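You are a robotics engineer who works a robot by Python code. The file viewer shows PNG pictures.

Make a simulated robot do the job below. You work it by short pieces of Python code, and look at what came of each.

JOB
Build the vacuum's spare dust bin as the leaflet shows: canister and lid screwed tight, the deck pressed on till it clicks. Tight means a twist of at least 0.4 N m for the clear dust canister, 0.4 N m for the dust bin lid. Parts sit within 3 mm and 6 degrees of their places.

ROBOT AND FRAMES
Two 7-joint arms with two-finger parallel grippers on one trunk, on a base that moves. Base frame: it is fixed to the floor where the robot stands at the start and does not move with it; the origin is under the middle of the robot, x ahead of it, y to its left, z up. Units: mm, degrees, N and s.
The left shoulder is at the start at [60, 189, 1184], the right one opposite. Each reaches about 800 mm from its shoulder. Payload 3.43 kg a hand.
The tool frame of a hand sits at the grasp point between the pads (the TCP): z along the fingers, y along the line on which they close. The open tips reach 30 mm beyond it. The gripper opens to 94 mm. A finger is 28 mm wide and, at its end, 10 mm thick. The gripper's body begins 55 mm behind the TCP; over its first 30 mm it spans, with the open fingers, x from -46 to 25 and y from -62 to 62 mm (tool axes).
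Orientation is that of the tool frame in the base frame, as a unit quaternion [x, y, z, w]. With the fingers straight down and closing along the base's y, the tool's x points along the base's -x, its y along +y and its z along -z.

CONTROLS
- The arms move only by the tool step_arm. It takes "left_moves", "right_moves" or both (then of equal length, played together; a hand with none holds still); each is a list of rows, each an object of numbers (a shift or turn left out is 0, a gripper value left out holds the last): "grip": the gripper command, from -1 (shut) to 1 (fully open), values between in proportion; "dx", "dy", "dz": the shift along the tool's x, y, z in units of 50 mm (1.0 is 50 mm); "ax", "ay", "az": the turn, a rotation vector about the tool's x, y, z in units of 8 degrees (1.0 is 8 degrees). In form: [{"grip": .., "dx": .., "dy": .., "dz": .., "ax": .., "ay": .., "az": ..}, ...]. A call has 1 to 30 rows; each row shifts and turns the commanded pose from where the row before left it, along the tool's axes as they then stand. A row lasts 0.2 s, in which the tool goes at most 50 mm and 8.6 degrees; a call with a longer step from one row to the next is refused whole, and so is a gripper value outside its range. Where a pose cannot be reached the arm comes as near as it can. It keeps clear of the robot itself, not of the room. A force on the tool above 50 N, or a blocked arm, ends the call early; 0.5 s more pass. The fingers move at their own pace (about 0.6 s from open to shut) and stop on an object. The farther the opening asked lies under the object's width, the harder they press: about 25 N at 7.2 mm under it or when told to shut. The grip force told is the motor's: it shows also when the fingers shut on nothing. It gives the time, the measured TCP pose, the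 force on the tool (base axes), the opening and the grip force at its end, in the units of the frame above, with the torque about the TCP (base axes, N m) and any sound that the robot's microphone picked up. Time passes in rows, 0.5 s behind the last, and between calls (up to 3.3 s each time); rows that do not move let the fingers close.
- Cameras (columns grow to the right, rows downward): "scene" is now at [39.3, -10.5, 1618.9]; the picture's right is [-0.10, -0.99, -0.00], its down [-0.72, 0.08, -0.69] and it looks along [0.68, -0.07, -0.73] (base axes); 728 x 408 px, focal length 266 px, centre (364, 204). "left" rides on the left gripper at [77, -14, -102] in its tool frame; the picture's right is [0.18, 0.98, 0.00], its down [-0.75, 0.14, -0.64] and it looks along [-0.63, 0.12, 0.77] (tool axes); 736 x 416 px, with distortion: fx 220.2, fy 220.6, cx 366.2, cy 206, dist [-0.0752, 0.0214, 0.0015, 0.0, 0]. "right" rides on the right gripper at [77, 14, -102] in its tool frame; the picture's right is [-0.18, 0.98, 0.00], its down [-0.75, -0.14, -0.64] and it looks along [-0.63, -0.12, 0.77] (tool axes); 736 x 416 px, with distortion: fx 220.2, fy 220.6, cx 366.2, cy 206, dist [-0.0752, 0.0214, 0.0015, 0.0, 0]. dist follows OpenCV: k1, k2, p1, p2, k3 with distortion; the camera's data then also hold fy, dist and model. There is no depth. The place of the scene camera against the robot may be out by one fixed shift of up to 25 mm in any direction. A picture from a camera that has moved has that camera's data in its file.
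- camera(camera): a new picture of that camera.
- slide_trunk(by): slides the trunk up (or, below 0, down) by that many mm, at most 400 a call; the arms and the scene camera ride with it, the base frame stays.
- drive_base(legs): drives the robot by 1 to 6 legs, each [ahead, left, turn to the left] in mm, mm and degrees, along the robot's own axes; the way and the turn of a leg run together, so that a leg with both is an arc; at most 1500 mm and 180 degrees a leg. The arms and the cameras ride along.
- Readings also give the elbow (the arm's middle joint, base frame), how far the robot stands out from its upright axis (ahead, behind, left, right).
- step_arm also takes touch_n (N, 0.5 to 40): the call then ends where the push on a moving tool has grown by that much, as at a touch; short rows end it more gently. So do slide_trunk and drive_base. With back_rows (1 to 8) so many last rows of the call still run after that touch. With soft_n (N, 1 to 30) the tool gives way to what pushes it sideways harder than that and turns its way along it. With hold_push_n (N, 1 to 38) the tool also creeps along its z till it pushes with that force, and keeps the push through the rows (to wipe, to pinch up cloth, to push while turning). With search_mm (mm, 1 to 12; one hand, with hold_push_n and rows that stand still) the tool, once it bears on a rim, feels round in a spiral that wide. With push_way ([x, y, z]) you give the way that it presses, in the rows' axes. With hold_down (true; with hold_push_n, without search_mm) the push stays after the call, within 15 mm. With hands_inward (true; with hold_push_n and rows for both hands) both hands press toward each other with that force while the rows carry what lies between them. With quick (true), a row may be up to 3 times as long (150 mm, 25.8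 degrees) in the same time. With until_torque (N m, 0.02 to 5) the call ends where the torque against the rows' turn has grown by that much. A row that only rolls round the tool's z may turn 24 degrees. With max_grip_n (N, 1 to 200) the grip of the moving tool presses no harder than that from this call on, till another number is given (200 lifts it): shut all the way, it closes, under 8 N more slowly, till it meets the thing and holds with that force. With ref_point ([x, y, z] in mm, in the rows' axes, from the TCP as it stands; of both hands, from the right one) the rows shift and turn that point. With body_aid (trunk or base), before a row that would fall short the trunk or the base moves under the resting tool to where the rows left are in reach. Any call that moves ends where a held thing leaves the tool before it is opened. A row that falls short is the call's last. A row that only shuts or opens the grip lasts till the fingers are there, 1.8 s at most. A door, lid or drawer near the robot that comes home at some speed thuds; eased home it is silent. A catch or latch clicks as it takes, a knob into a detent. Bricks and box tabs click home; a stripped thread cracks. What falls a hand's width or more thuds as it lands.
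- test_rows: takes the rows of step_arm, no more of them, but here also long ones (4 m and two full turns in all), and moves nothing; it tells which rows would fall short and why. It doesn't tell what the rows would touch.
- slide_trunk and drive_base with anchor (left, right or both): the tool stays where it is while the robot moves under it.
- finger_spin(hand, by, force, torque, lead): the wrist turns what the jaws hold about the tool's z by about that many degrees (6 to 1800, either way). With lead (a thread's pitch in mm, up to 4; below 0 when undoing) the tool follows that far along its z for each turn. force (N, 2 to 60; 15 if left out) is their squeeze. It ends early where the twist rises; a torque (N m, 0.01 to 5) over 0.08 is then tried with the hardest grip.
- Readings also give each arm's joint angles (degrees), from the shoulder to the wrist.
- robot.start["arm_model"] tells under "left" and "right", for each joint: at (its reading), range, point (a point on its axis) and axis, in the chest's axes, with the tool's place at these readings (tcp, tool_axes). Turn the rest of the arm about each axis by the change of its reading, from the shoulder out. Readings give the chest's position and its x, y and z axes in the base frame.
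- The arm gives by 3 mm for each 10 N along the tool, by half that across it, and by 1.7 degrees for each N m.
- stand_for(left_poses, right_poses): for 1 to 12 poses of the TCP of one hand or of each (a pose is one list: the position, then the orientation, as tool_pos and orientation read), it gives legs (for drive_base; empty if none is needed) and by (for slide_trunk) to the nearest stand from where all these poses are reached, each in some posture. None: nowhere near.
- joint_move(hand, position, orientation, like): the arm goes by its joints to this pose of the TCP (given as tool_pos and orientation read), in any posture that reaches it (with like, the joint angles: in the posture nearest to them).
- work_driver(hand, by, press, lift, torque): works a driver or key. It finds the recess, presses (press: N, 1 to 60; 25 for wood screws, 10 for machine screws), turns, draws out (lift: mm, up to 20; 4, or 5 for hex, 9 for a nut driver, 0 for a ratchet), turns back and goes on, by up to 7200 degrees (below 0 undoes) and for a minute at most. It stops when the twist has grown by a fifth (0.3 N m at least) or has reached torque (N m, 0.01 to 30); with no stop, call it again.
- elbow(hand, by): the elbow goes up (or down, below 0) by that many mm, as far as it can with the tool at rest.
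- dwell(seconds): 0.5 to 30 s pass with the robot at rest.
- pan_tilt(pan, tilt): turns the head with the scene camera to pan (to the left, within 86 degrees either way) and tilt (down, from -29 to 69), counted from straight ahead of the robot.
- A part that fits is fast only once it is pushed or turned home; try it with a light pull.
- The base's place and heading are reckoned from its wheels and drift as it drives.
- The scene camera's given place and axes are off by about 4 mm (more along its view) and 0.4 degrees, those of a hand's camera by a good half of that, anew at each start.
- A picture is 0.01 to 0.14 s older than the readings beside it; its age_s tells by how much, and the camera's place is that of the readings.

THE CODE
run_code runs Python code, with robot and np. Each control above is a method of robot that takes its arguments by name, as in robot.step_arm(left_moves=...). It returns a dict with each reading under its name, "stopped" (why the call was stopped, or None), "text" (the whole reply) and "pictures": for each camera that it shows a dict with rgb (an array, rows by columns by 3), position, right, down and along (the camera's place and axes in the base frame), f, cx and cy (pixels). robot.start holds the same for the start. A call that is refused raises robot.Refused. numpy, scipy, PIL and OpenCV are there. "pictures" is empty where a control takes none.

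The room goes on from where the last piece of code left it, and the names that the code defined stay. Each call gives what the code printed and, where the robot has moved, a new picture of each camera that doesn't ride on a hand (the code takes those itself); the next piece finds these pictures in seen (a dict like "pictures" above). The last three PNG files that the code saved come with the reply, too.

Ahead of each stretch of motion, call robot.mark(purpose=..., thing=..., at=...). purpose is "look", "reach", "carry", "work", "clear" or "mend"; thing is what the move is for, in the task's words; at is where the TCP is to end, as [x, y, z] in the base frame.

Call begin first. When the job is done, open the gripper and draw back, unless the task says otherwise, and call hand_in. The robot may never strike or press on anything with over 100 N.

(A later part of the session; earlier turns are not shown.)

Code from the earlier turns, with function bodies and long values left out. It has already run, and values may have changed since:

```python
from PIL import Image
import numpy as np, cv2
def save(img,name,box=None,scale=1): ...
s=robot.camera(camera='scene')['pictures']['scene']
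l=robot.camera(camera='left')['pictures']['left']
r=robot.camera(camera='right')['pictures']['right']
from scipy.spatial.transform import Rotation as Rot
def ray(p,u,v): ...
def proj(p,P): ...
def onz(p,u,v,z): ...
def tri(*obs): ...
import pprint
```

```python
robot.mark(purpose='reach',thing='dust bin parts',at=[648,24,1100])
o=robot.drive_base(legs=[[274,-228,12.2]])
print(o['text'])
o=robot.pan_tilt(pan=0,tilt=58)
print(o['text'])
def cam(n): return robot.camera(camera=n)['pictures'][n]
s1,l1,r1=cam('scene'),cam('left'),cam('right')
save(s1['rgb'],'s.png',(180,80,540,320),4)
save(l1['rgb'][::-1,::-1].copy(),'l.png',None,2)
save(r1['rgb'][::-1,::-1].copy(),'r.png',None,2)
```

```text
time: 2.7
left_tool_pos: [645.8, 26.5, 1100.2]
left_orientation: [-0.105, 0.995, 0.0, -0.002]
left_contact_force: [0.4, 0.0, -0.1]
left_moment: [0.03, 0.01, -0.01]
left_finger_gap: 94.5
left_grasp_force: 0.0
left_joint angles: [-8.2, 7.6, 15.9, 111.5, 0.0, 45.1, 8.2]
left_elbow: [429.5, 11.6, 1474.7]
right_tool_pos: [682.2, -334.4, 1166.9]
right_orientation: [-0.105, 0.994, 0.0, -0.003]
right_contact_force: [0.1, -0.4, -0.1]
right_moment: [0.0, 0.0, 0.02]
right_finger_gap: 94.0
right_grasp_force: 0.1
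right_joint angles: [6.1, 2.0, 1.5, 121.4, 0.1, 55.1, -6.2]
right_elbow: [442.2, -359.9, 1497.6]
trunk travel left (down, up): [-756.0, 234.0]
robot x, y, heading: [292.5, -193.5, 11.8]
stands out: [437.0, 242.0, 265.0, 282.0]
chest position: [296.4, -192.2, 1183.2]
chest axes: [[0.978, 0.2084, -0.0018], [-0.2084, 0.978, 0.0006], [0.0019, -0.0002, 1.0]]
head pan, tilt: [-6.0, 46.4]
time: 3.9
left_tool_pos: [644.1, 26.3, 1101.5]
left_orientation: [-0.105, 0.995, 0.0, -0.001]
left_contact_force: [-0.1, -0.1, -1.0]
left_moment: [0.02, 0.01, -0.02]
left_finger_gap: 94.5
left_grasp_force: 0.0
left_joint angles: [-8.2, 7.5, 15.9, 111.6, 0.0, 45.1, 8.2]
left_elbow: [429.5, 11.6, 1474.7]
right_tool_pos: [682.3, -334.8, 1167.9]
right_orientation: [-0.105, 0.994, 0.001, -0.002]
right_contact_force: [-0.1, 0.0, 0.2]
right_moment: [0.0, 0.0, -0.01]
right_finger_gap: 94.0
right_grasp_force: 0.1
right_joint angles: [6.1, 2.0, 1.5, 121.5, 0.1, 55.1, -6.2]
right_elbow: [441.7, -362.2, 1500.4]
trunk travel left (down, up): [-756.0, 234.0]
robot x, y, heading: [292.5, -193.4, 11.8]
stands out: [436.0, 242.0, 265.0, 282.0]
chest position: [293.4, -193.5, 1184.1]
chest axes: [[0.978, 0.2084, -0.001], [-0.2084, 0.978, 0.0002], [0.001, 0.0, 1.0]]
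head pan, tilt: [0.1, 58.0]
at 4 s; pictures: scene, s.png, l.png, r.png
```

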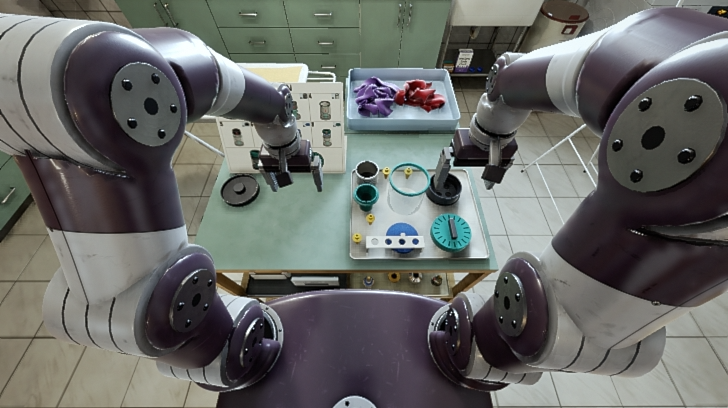

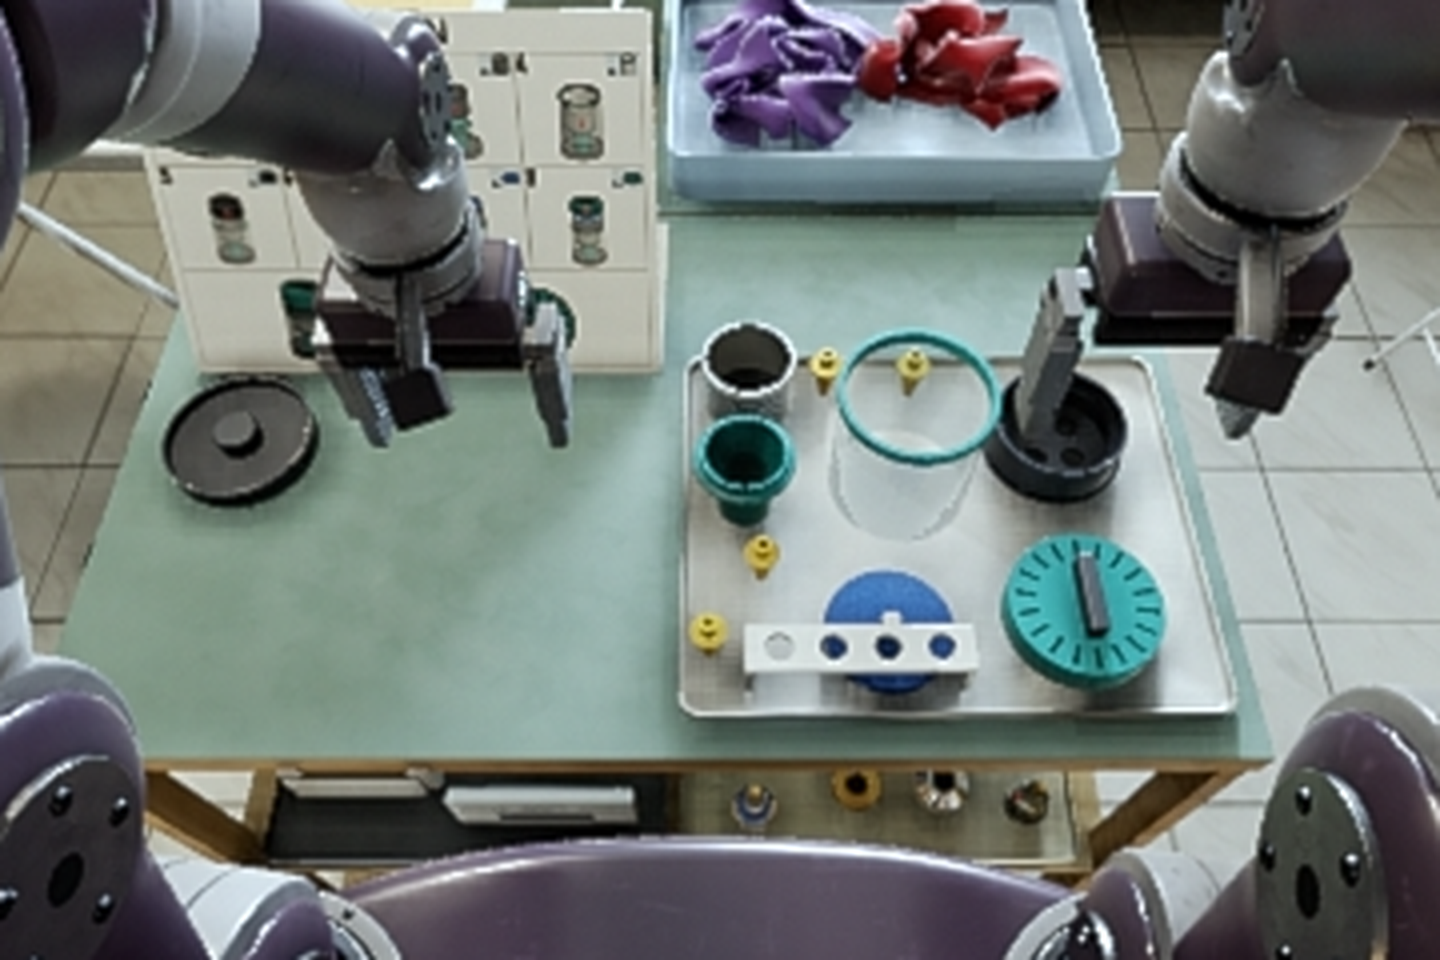

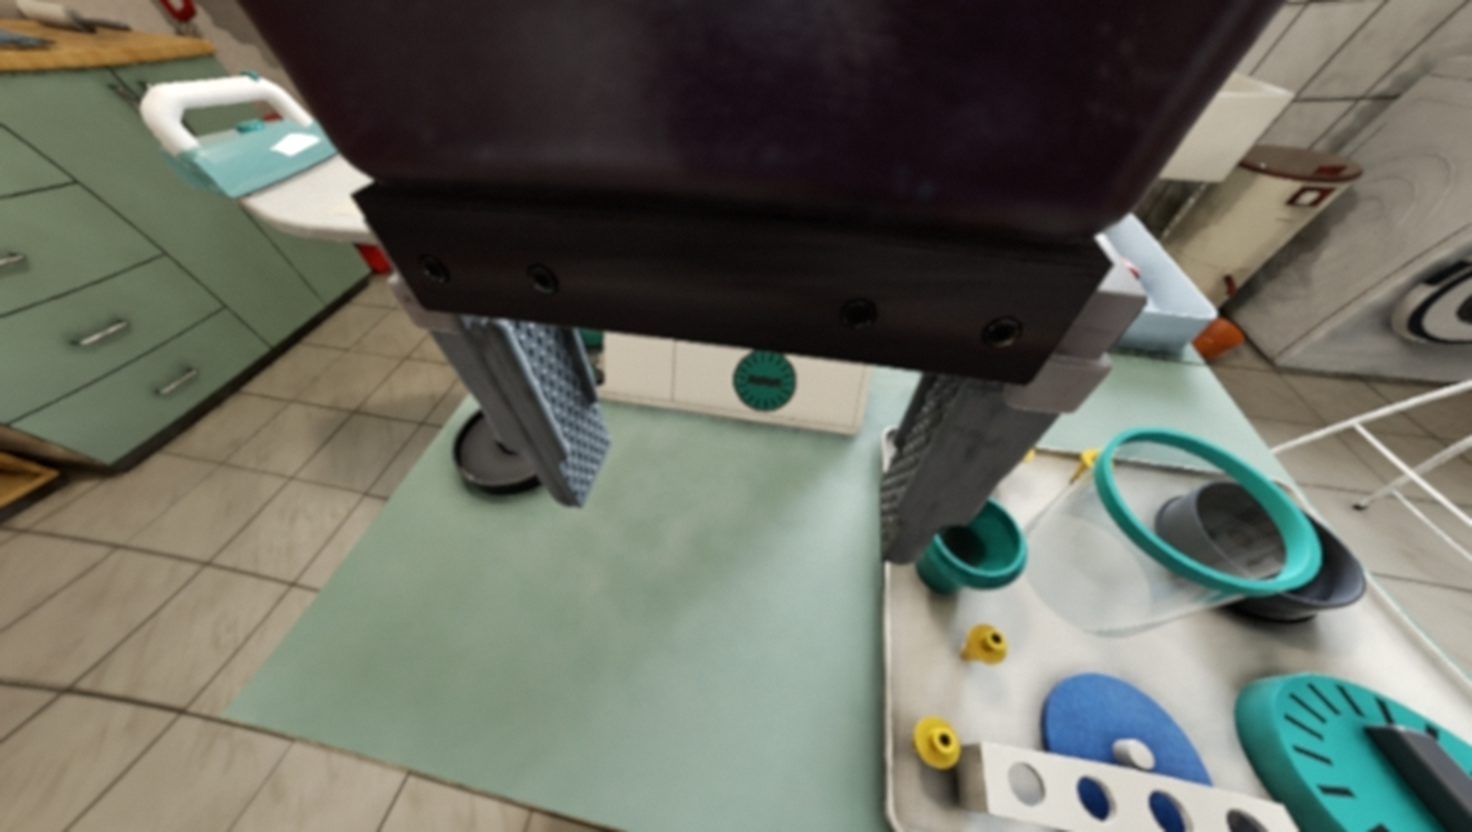

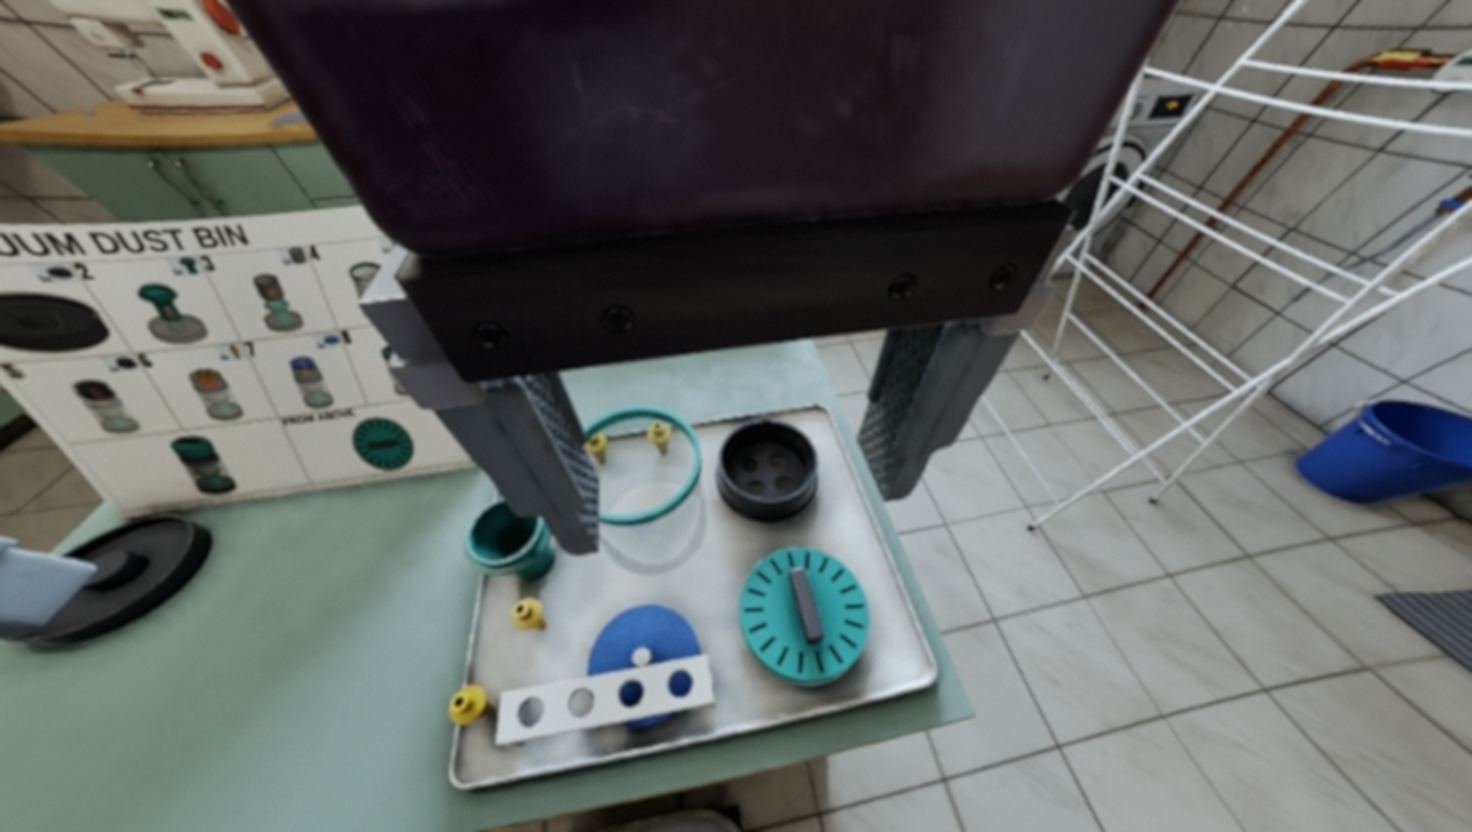

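```python
from PIL import ImageDraw
TH=np.radians(12.03); RW=Rot.from_euler('z',TH).as_matrix(); OW=np.array([293.4,-193.5,0])
def toW(P): return (np.array(P,float)-OW)@RW
def toB(P): return RW@np.array(P,float)+OW
def Wpic(p,name):
    q=dict(p);q['name']=name;q['position']=toW(p['position'])
    for k in('right','down','along'): q[k]=np.array(p[k])@RW
    if 'dist' in p:
        q['rgb']=p['rgb'][::-1,::-1].copy();q['right']=-q['right'];q['down']=-q['down']
        q['cx']=736-p['cx'];q['cy']=416-p['cy'];d=np.array(p['dist'],float).copy();d[2:4]*=-1;q['dist']=d
    return q
def pose(o,h): return toW(o[h+'_tool_pos']),RW.T@Rot.from_quat(o[h+'_orientation']).as_matrix()
def cam(n,k=4):
    os_=[robot.camera(camera=n) for i in range(k)]
    p=dict(os_[-1]['pictures'][n]);p['rgb']=np.mean([o['pictures'][n]['rgb'].astype(float) for o in os_[min(1,k-1):]],0).round().astype(np.uint8)
    q=Wpic(p,n);q['o']={k:v for k,v in os_[-1].items() if k!='pictures'}
    return q
def zoom(p,name,box,scale,curves=(),pts=(),gamma=1,grid=10):
    a=p['rgb']
    if gamma!=1: a=(255*(a/255.)**gamma).astype(np.uint8)
    im=Image.fromarray(a).crop(box);im=im.resize((int(im.width*scale),int(im.height*scale)),Image.BICUBIC)
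    d=ImageDraw.Draw(im)
    if grid:
        for u in range(-(-box[0]//grid)*grid,box[2],grid):
            x=(u-box[0])*scale;d.line([x,0,x,8],fill='red');d.text((x+2,8),str(u),fill='red')
        for v in range(-(-box[1]//grid)*grid,box[3],grid):
            y=(v-box[1])*scale;d.line([0,y,8,y],fill='red');d.text((10,y-5),str(v),fill='red')
    for c in curves:
        for x,y in (proj(p,c)-box[:2])*scale: d.ellipse([x-1,y-1,x+1,y+1],fill='red')
    for P in pts:
        x,y=(proj(p,P)[0]-box[:2])*scale;d.line([x-6,y,x+6,y],fill='magenta');d.line([x,y-6,x,y+6],fill='magenta')
    if name: im.save(name)
    return im
def circ(x,y,z,r,n=60):
    t=np.linspace(0,2*np.pi,n,endpoint=False);return np.stack([x+r*np.cos(t),y+r*np.sin(t),z+0*t],1)
s1,l1,r1=cam('scene'),cam('left'),cam('right')
print(s1['o'].keys(), l1['position'], r1['position'], s1['position'])
zoom(s1,'s.png',(340,150,500,275),9)
zoom(l1,'l.png',(430,200,736,416),5)
zoom(r1,'r.png',(210,190,490,410),5)
```

```text
dict_keys(['stopped', 'text', 'taken']) [ 310.94  128.62 1203.  ] [ 273.7  -204.44 1270.7 ] [  24.23    0.46 1600.5 ]
at 4 s; pictures: s.png, l.png, r.png
```

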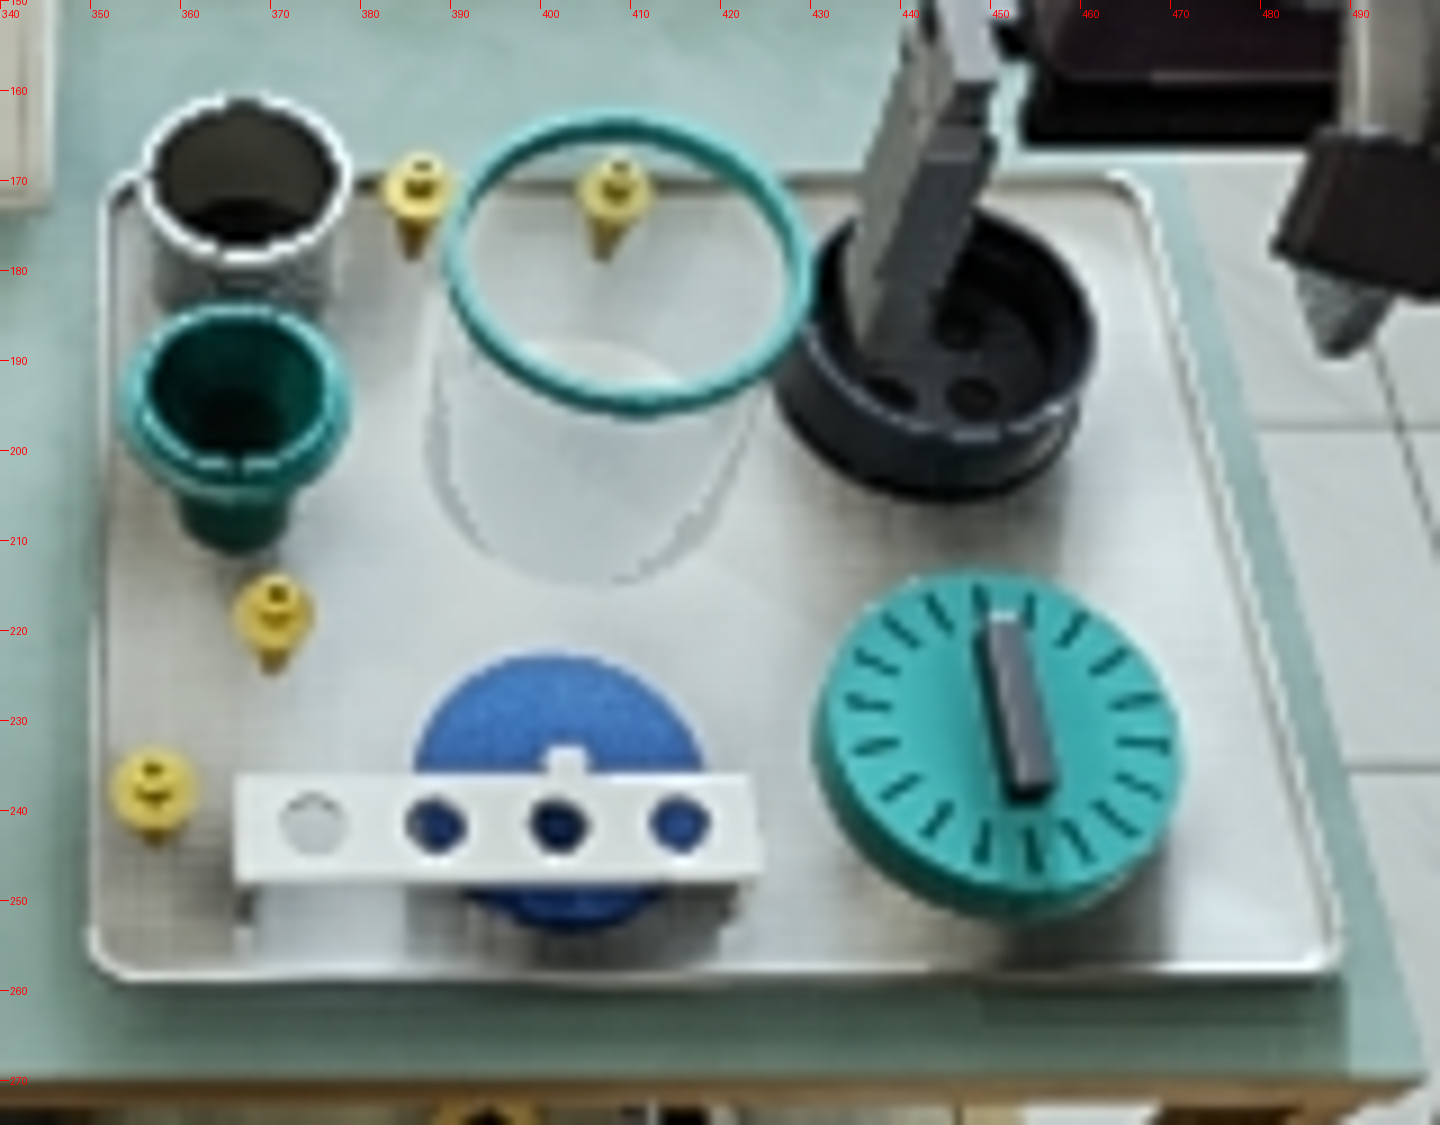

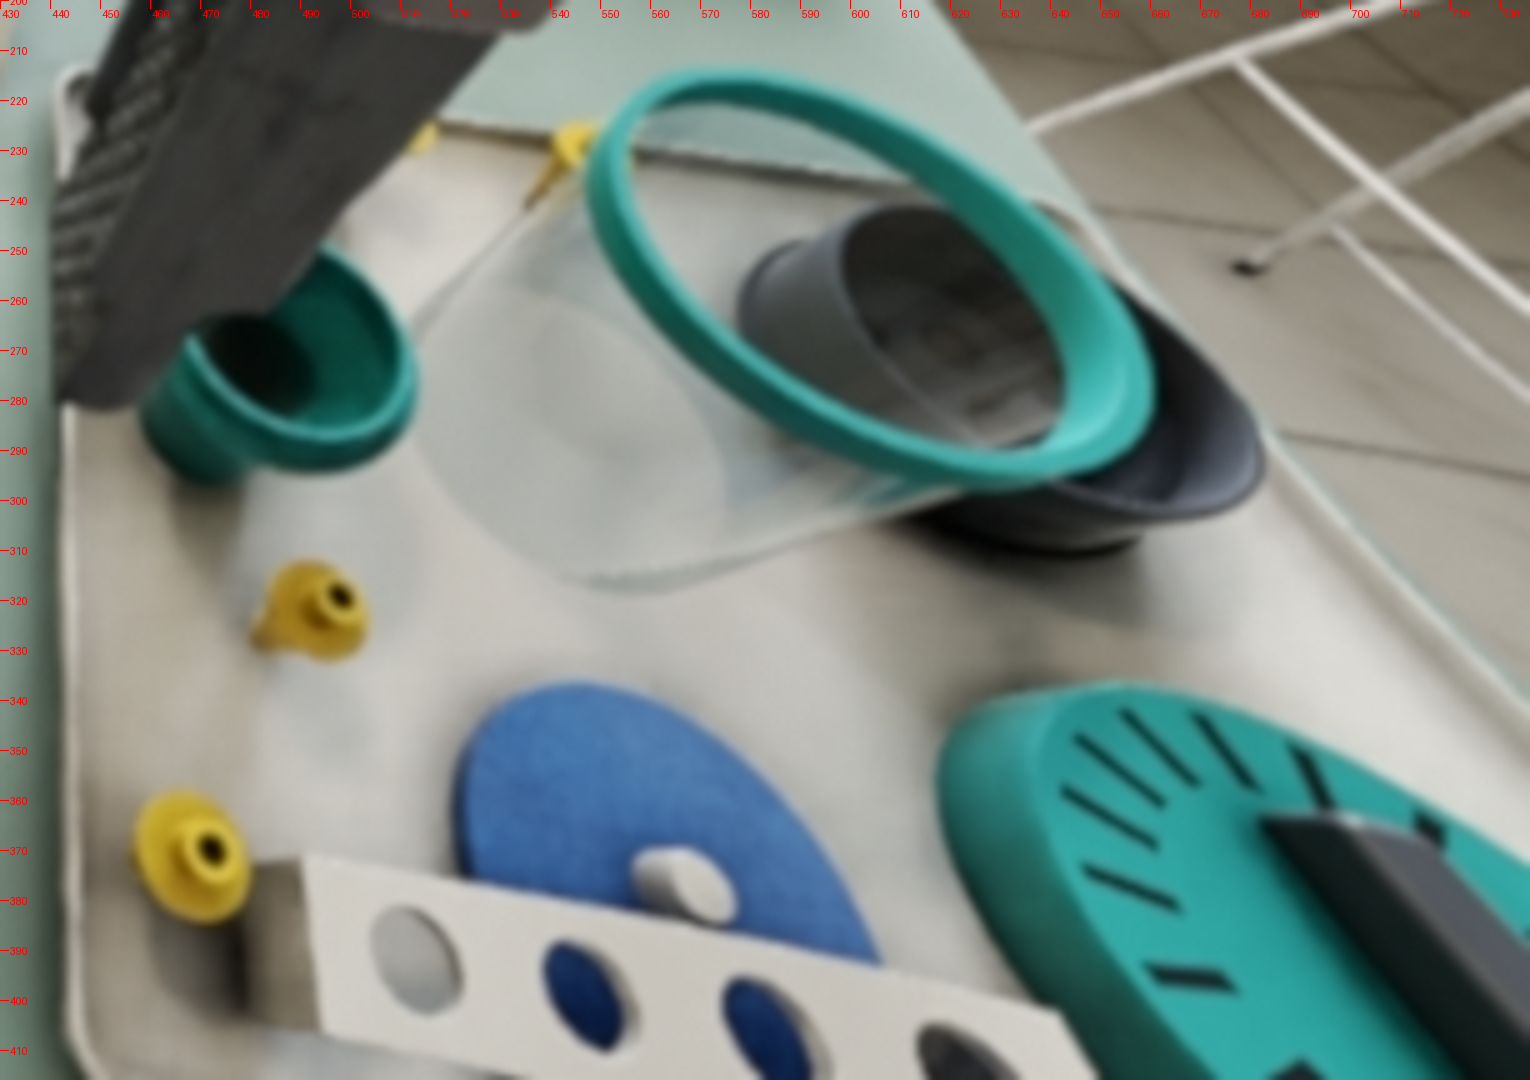

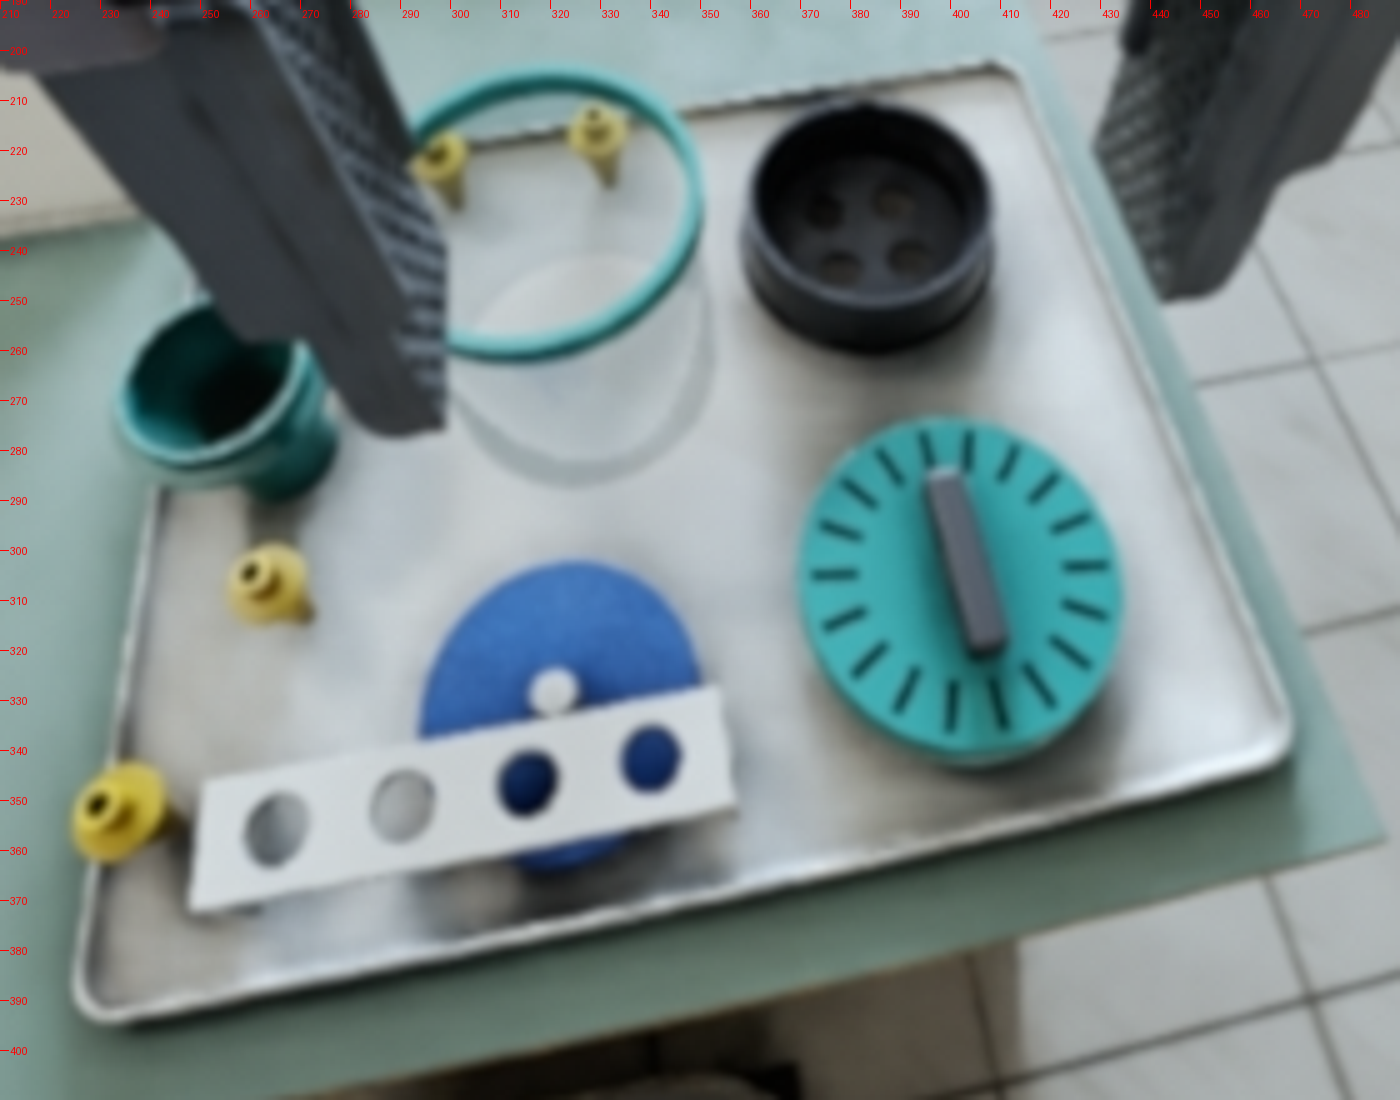

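```python
from scipy.optimize import least_squares
def Z(box,sc): return lambda x,y:(box[0]+x/sc,box[1]+y/sc)
zl,zr,zs=Z((430,200),5),Z((210,190),5),Z((340,150),9)
C={'Atop':((211,850),(98,804),(154,770)),'Btop':((341,596),(249,572),(278,594)),'Btip':((259,639),(308,611),(272,666)),
'h1':((417,959),(276,829),(313,824)),'h2':((591,996),(402,805),(436,825)),'rBL':((303,855),(205,781),(236,773)),'rFL':((324,1033),(189,911),(236,881)),
'rBR':((1061,1013),(718,686),(749,773)),'knob':((705,888),(553,690),(566,762)),'Dtip':((527,208),(609,186),(602,258))}
for n,(a,b,c) in C.items():
    X,e=tri((l1,*zl(*a)),(r1,*zr(*b)))
    print(n,X,e,proj(s1,X)[0]-zs(*c))
zoom(s1,'s.png',(205,160,285,220),14)
zoom(r1,'r.png',(0,100,240,330),6,gamma=0.8)
zoom(l1,'l.png',(210,150,450,270),6,gamma=0.8)
```

```text
Atop [350.4   5.8 876.8] [3.1, 3.1] [5.23 4.16]
Btop [416.7 -35.2 878.4] [2.6, 2.6] [4.85 3.71]
Btip [418.  -35.4 821.1] [3.4, 3.4] [4.92 3.75]
h1 [336.6 -46.8 865.9] [3.1, 3.1] [5.33 3.99]
h2 [336.7 -86.8 866.5] [3.4, 3.4] [5.19 3.78]
rBL [354.3 -22.1 865.2] [3.1, 3.1] [5.45 4.24]
rFL [318.4 -21.9 865.7] [3.0, 3.0] [5.56 3.47]
rBR [ 355.  -191.7  868.2] [2.9, 2.9] [5.2  3.65]
knob [ 366.4 -134.2  851.3] [3.7, 3.7] [5.18 3.73]
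Dtip [ 602.7 -168.6  822.1] [1.4, 1.4] [3.9  3.37]
at 4 s; pictures: s.png, r.png, l.png
```

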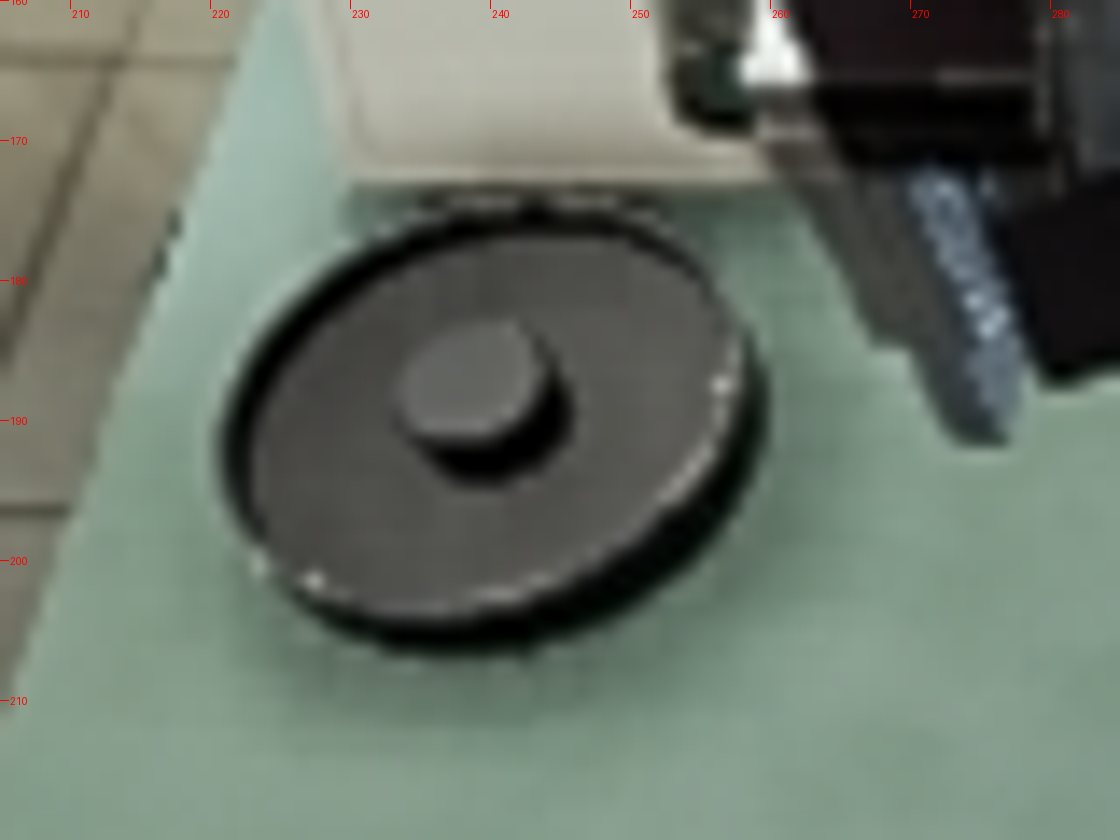

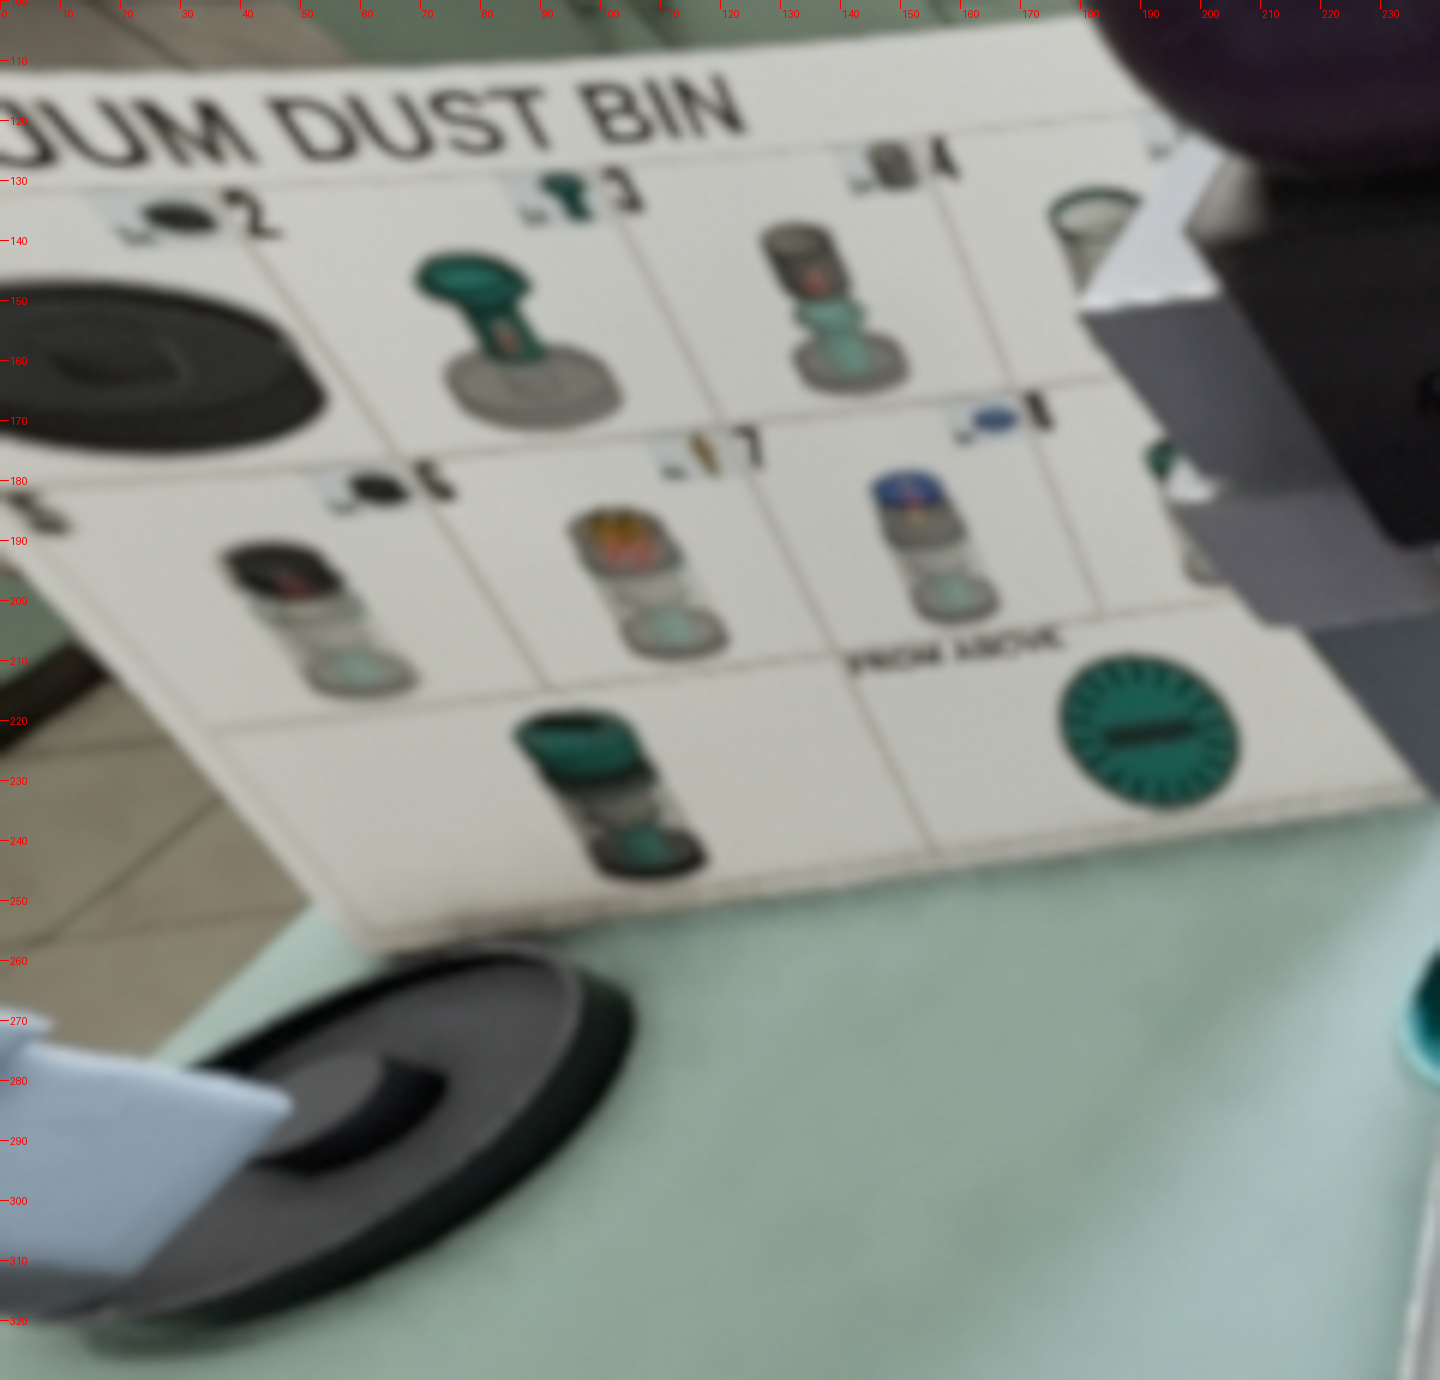

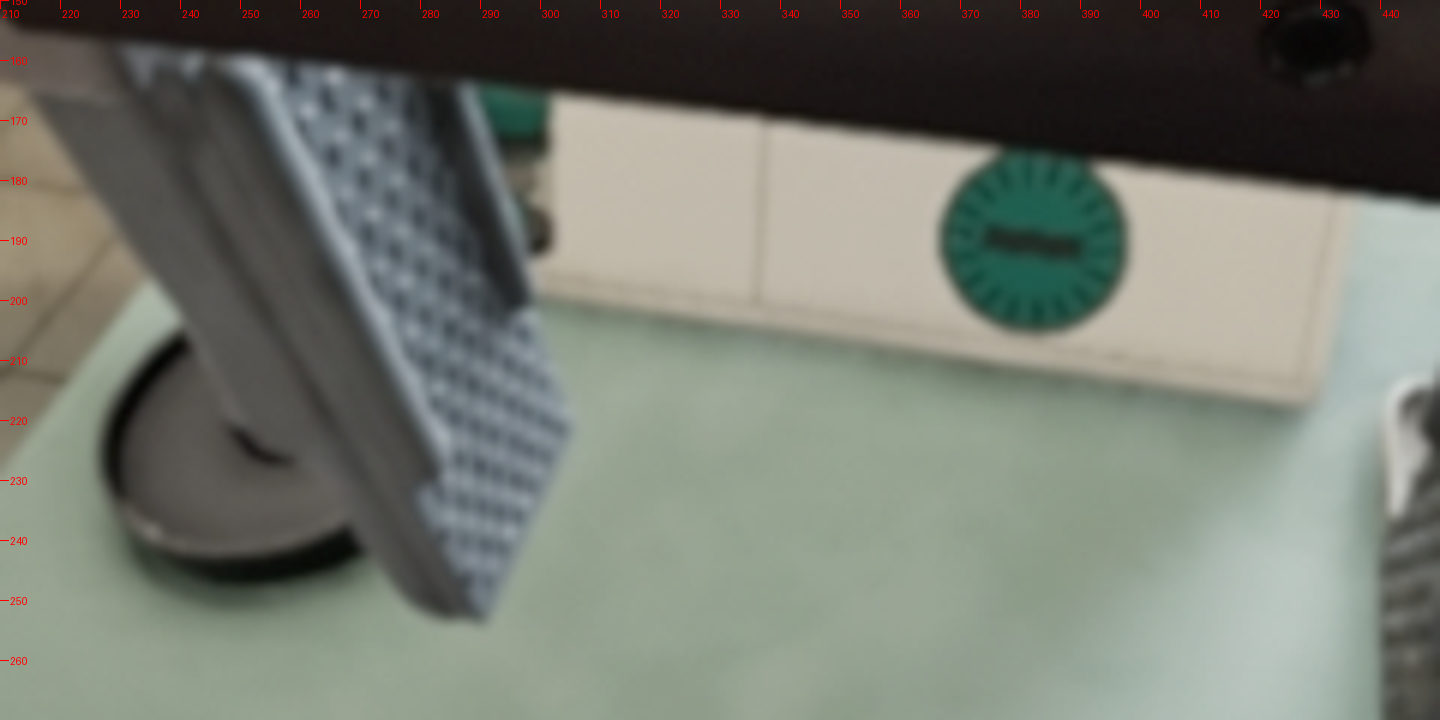

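```python
CAL={'left':np.zeros(6),'right':np.zeros(6),'scene':np.zeros(6)}
def cor(p,c=None):
    c=CAL[p['name']] if c is None else c
    R=np.stack([p['right'],p['down'],p['along']],1)
    q=dict(p);q['position']=p['position']+R@c[:3];R2=R@Rot.from_rotvec(np.radians(c[3:])).as_matrix()
    q['right'],q['down'],q['along']=R2.T
    return q
def rays(p,uv):
    uv=np.array(uv,float).reshape(-1,2)
    if 'dist' in p:
        K=np.array([[p['f'],0,p['cx']],[0,p['fy'],p['cy']],[0,0,1.]])
        xy=cv2.undistortPointsIter(uv[:,None,:].copy(),K,np.array(p['dist'],float),None,None,(3,30,1e-9))[:,0]
    else: xy=(uv-[p['cx'],p['cy']])/p['f']
    return xy[:,:1]*p['right']+xy[:,1:]*p['down']+p['along']
def onzs(p,uv,z):
    d=rays(p,uv);return p['position']+d*((z-p['position'][2])/d[:,2:])
def cres(p,uv,x,y,z,r):
    P=onzs(p,uv,z);t=np.arctan2(P[:,1]-y,P[:,0]-x)
    for i in range(2):
        a=proj(p,np.stack([x+r*np.cos(t),y+r*np.sin(t),z+0*t],1));b=proj(p,np.stack([x+r*np.cos(t+1e-3),y+r*np.sin(t+1e-3),z+0*t],1))
        T=(b-a)/1e-3;L=np.linalg.norm(T,axis=1);T/=L[:,None];e=np.array(uv)-a
        t=t+np.clip((e*T).sum(1)/L,-.3,.3)
    return e[:,0]*T[:,1]-e[:,1]*T[:,0]
V={};OBS=[];PRI={}
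def val(V,k): return V[k] if isinstance(k,str) else (k(V) if callable(k) else k)
def addp(n,p,uv,init=None):
    if n+'x' not in V: V[n+'x'],V[n+'y'],V[n+'z']=init
    OBS.append(('p',p,np.array(uv,float),(n+'x',n+'y',n+'z')))
def addc(keys,p,uv): OBS.append(('c',p,np.array(uv,float),keys))
def solve(show=True,pn=0.35):
    ks=list(V);pics=[]
    for o in OBS:
        if not any(o[1] is q for q in pics): pics.append(o[1])
    def unpack(x):
        return dict(zip(ks,x[:len(ks)])),{n:x[len(ks)+6*i:len(ks)+6*i+6] for i,n in enumerate(CAL)},x[len(ks)+18:].reshape(-1,6)
    def f(x,det=False):
        v,c,e=unpack(x);cp={id(p):cor(p,c[p['name']]+e[i]) for i,p in enumerate(pics)};R=[]
        for t,p,uv,keys in OBS:
            a=[val(v,k) for k in keys]
            if t=='p': r=(proj(cp[id(p)],a)[0]-uv);w=1/0.35
            else: r=cres(cp[id(p)],uv,*a);w=min(1,(8/len(uv))**.5)/0.35
            R.append(r if det else r*w)
        if det: return R
        for n in c: R.append(c[n]/([15]*3+[.4]*3 if n=='scene' else [2,2,3]+[.25]*3))
        R.append((e/([pn]*3+[.08]*3)).ravel())
        R.append(np.array([(v[k]-m)/s for k,(m,s) in PRI.items()]))
        return np.concatenate(R)
    x0=np.concatenate([[V[k] for k in ks]]+[CAL[n] for n in CAL]+[np.zeros(6*len(pics))])
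    S=least_squares(f,x0,loss='soft_l1',f_scale=3,max_nfev=30);v,c,e=unpack(S.x);V.update(v);CAL.update(c)
    sd=np.sqrt(np.diag(np.linalg.pinv(S.jac.T@S.jac)))
    global SD;SD=dict(zip(ks,sd))
    if show:
        print(' '.join(f'{k}={V[k]:.1f}({SD[k]:.1f})' for k in ks if show is True or k.startswith(show)));print(CAL)
        print('big res',[(o[1]['name'],o[3][2],round(float(np.sqrt((r**2).mean())),2)) for o,r in zip(OBS,f(S.x,True)) if np.sqrt((r**2).mean())>0.5])
for n,(a,b,c) in C.items():
    X,e=tri((l1,*zl(*a)),(r1,*zr(*b)))
    addp(n,l1,zl(*a),X);addp(n,r1,zr(*b));addp(n,s1,zs(*c))
zl2,zr2,zs2=Z((210,150),6),Z((0,100),6),Z((205,160),14)
addp('leaf',l1,zl2(1034,241),(680,160,860));addp('leaf',r1,zr2(1150,733))
addp('Ctip',r1,zr(457,205),(600,-90,821));addp('Ctip',s1,zs(413,257))
addp('tFR',r1,zr(1388,840),(270,-400,819));addp('tFR',s1,zs(1425,1078))
def M(z,L): return [z(*a) for a in L]
V.update(canx=500,cany=-155,canz=970,canro=60,canz0=821,canr0=58)
addc(('canx','cany','canz','canro'),l1,M(zl,[(730,68),(850,92),(960,152),(1060,240),(1130,325),(1155,385)]))
addc(('canx','cany','canz','canro'),r1,M(zr,[(450,90),(550,62),(640,90),(692,150),(703,210)]))
addc(('canx','cany','canz','canro'),s1,M(zs,[(443,250),(480,160),(540,120),(610,106),(700,126),(780,190),(815,270)]))
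addc(('canx','cany','canz0','canr0'),r1,M(zr,[(470,440),(520,476),(580,487),(650,465),(700,410)]))
addc(('canx','cany','canz0','canr0'),s1,M(zs,[(445,520),(510,570),(600,590),(680,565),(730,510)]))
addc(('canx','cany','canz0','canr0'),l1,M(zl,[(520,290),(600,315),(680,385),(722,460),(440,480),(500,545)]))
V.update(conx=500,cony=-22,conz=910,conri=30)
addc(('conx','cony','conz','conri'),l1,M(zl,[(330,256),(375,300),(398,360),(380,410),(330,428),(260,408),(210,360)]))
addc(('conx','cony','conz','conri'),r1,M(zr,[(190,312),(148,350),(130,400),(150,445),(200,455),(255,430),(290,375)]))
addc(('conx','cony','conz','conri'),s1,M(zs,[(148,385),(180,332),(240,314),(300,335),(326,385),(300,435),(240,456),(175,435)]))
V.update(basex=545,basey=420,bossz=845,bossr=18,rimz=838,rimro=65,tabz=819)
addc(('basex','basey','bossz','bossr'),s1,M(zs2,[(398,390),(430,337),(490,318),(540,345),(530,405),(460,437)]))
addc(('basex','basey','bossz','bossr'),r1,M(zr2,[(365,1053),(385,1080),(345,1125),(290,1150)]))
addc(('basex','basey','rimz','rimro'),s1,M(zs2,[(217,450),(255,335),(340,255),(440,207),(540,194),(640,208)]))
addc(('basex','basey','rimz','rimro'),r1,M(zr2,[(220,1050),(330,990),(430,955),(520,942)]))
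addc(('basex','basey','rimz','rimro'),l1,M(zl2,[(180,330),(125,385),(100,455)]))
addc(('basex','basey','tabz','rimro'),s1,M(zs2,[(770,410),(740,515),(660,595),(560,642),(450,658),(350,638)]))
addc(('basex','basey','tabz','rimro'),r1,M(zr2,[(635,1025),(595,1110),(510,1190),(400,1260),(280,1310)]))
addc(('basex','basey','tabz','rimro'),l1,M(zl2,[(170,568),(250,586),(340,565)]))
solve()
S1,L1,R1=cor(s1),cor(l1),cor(r1)
for z in (895,905,915): print('shroud',onz(S1,*zs(247,179),z),onz(S1,*zs(140,179),z),onz(S1,*zs(354,179),z))
print('deck L',tri((S1,*zs(972,400)),(R1,*zr(910,257))),tri((S1,*zs(960,328)),(R1,*zr(894,201))))
print('handle',tri((S1,*zs(1003,614)),(R1,*zr(943,470)),(L1,*zl(1375,824))),tri((S1,*zs(1033,785)),(R1,*zr(989,643))))
```

```text
Atopx=350.2(2.3) Atopy=7.3(1.8) Atopz=878.3(4.1) Btopx=416.5(2.5) Btopy=-33.5(1.8) Btopz=879.0(4.1) Btipx=417.6(2.6) Btipy=-33.8(1.9) Btipz=822.1(4.7) h1x=336.7(2.2) h1y=-45.2(1.8) h1z=866.7(4.2) h2x=336.7(2.2) h2y=-85.3(1.8) h2z=866.7(4.2) rBLx=354.2(2.3) rBLy=-20.4(1.8) rBLz=866.5(4.2) rFLx=318.4(2.2) rFLy=-20.3(1.8) rFLz=866.6(4.2) rBRx=355.6(2.3) rBRy=-190.5(2.3) rBRz=867.0(4.3) knobx=366.5(2.4) knoby=-132.6(2.0) knobz=851.0(4.4) Dtipx=604.4(4.1) Dtipy=-167.5(2.5) Dtipz=820.2(5.0) leafx=647.6(4.6) leafy=164.5(2.8) leafz=864.1(4.8) Ctipx=603.2(5.4) Ctipy=-92.0(2.3) Ctipz=822.9(6.9) tFRx=267.7(2.5) tFRy=-411.9(4.3) tFRz=823.0(6.0) canx=505.4(3.1) cany=-149.5(2.1) canz=954.1(3.6) canro=61.7(0.7) canz0=825.3(4.7) canr0=56.7(0.6) conx=485.6(2.9) cony=-20.5(1.8) conz=900.8(3.9) conri=30.6(0.4) basex=544.6(4.3) basey=414.2(5.7) bossz=846.3(5.8) bossr=17.8(0.5) rimz=838.7(6.0) rimro=63.9(1.0) tabz=823.0(6.0)
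{'left': array([ 0.37, -0.7 ,  2.99,  0.02, -0.07, -0.16]), 'right': array([-0.06,  0.56, -3.26, -0.15, -0.  ,  0.11]), 'scene': array([10.52, 10.85,  4.41, -0.08,  0.23, -0.23])}
big res [('left', 'canz', 0.59), ('right', 'canz', 0.55), ('scene', 'canz0', 0.56)]
shroud [583.31 -24.01 895.  ] [583.05  15.69 895.  ] [583.57 -63.74 895.  ]
shroud [575.18 -23.81 905.  ] [574.93  15.32 905.  ] [575.43 -62.97 905.  ]
shroud [567.05 -23.61 915.  ] [566.8   14.95 915.  ] [567.3 -62.2 915. ]
deck L (array([ 534.3, -305.4,  822.5]), [0.5, 0.5]) (array([ 564.6, -304.4,  827.2]), [0.9, 0.9])
handle (array([ 413.5, -283.6,  869.8]), [1.1, 0.7, 0.8]) (array([ 352.1, -284.3,  865.4]), [0.6, 0.6])
at 4 s; pictures: none, as the robot has not moved
```

```python
from scipy.spatial.transform import Slerp
R0=np.diag([-1.,1,-1])
def ori(yaw=0,pitch=0,roll=0): return Rot.from_euler('ZYX',[yaw,-pitch,roll],degrees=True).as_matrix()@R0
def ypr(R):
    a=Rot.from_matrix(R@R0).as_euler('ZYX',degrees=True);return a*[1,-1,1]
ST={k:v for k,v in o.items() if k!='pictures'}
def upd(o,hs=('left','right'),quiet=False):
    ST.update({k:v for k,v in o.items() if k!='pictures'})
    if quiet: return
    known=('time','left_','right_','trunk travel','robot x','stands out','chest','head pan')
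    print('t',o.get('time'),'stopped:',o['stopped'],'chest z',ST['chest position'][2],[l for l in o['text'].split('\n') if not l.startswith(known)])
    for h in hs:
        p,R=pose(ST,h);print(' ',h,p,'ypr',ypr(R),'F',np.array(ST[h+'_contact_force'])@RW,'M',np.array(ST[h+'_moment'])@RW,'gap',ST[h+'_finger_gap'],ST[h+'_grasp_force'],'q',ST[h+'_joint angles'])
def cur(h): return pose(ST,h)
def g(mm): return float(np.clip(mm/47.-1,-1,1))
def torows(P0,R0_,poses):
    rows=[];p,R=P0,R0_
    for t in poses:
        d=R.T@(t[0]-p)/50;a=np.degrees(Rot.from_matrix(R.T@t[1]).as_rotvec())/8
        r=dict(zip(('dx','dy','dz','ax','ay','az'),map(float,np.r_[d,a])))
        if len(t)>2 and t[2] is not None: r['grip']=t[2]
        rows.append(r);p,R=t[0],t[1]
    return rows
def path(h,wps,step=35,astep=7,blend=25,n=None,start=None):
    p,R=start or cur(h);Ps=[p];Rs=[R]
    for w in wps: Ps.append(np.array(w[0],float));Rs.append(Rs[-1] if w[1] is None else w[1])
    L=[max(np.linalg.norm(Ps[i+1]-Ps[i]),np.degrees(Rot.from_matrix(Rs[i].T@Rs[i+1]).magnitude())*step/astep,1e-3) for i in range(len(wps))]
    s=np.r_[0,np.cumsum(L)];Ps=np.array(Ps);sl=Slerp(s,Rot.from_matrix(Rs))
    N=n or int(np.ceil(s[-1]/step))+(1 if s[-1]>step else 0)
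    w=np.ones(N)
    if N>2: w[0]=w[-1]=.5
    out=[]
    for u in np.cumsum(w)/w.sum()*s[-1]:
        u=min(u,s[-1]);b=min(blend,u,s[-1]-u);us=np.clip(np.linspace(u-b,u+b,11),0,s[-1])
        out.append([np.array([np.interp(us,s,Ps[:,k]).mean() for k in range(3)]),sl(us).mean().as_matrix(),None])
    return p,R,out
def mkrows(h,wps,grip=None,gat=0,**k):
    p,R,out=path(h,wps,**k)
    if grip is not None: out[min(int(gat*len(out)),len(out)-1)][2]=grip
    return torows(p,R,out)
def run(h,rows,quiet=False,**k):
    o=robot.step_arm(**{h+'_moves':rows},**k);upd(o,(h,),quiet);return o
def test(h,rows): 
    t=robot.test_rows(**{h+'_moves':rows})['text'];print('TEST',t);return t
def mark(pu,th,P): robot.mark(purpose=pu,thing=th,at=[float(round(a,1)) for a in toB(P)])
AM=robot.start['arm_model']
def fk(h,q,allp=False):
    m=AM[h];R=np.eye(3);t=np.zeros(3);pts=[]
    for a,p,q0,qi in zip(m['axis'],m['point'],m['at'],q):
        p=np.array(p);pts.append(R@p+t);Ri=Rot.from_rotvec(np.array(a)*np.radians(qi-q0)).as_matrix();t=t+R@(p-Ri@p);R=R@Ri
    r=(R@m['tcp']+t,R@np.array(m['tool_axes']).T)
    return r+(np.array(pts),) if allp else r
def ik(h,P,R,cz=None,q0=None):
    cz=cz or ST['chest position'][2];q0=np.array(ST[h+'_joint angles'] if q0 is None else q0,float);rg=np.array(AM[h]['range'])
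    def f(q):
        p,r=fk(h,q);return np.r_[p+[0,0,cz]-P,200*Rot.from_matrix(R.T@r).as_rotvec(),0.002*(q-q0)]
    S=least_squares(f,np.clip(q0,rg[:,0]+1.1,rg[:,1]-1.1),bounds=(rg[:,0]+1,rg[:,1]-1));return S.x.round(0),round(float(np.linalg.norm(S.fun[:6])),1)
for nm,h,P,R in [('base','left',(545,414,861),ori(20)),('baseup','left',(540,410,930),ori(20)),('work','left',(375,130,861),ori(-23)),('cone','left',(486,-20,905),ori(-23)),('coneup','left',(486,-20,990),ori(-23)),('shr','left',(575,-24,905),ori(-23,0)),('shr','left',(575,-24,905),ori(-23,15)),('shrup','left',(575,-24,1010),ori(-23,15)),('shrup','left',(375,130,1010),ori(-23,15))]:
    print(nm,ik(h,np.array(P),R))
rows=mkrows('left',[((535,405,925),ori(20))],grip=g(62),step=42)
t=test('left',rows)
```

```text
base (array([25., 74.,  5., 55., -0., 47., -5.]), 0.0)
baseup (array([25., 62.,  6., 62., -0., 50., -5.]), 0.0)
work (array([-11.,  36.,  35., 102.,   0.,   7., -12.]), 0.0)
cone (array([-26.,  53.,  14.,  76.,   0.,  36.,   3.]), 0.0)
coneup (array([-26.,  44.,  12.,  80.,   0.,  45.,   3.]), 0.0)
shr (array([-22.,  80., -12.,  58.,   0.,  54.,  -1.]), 1.3)
shr (array([-22.,  60.,  11.,  67.,   0.,  27.,  -1.]), 0.0)
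shrup (array([-22.,  48.,   9.,  71.,   0.,  37.,  -1.]), 0.0)
shrup (array([ -8.,  -5.,  48., 111.,  18.,  12., -32.]), 0.0)
TEST every row is in reach
at 4 s; pictures: scene
```

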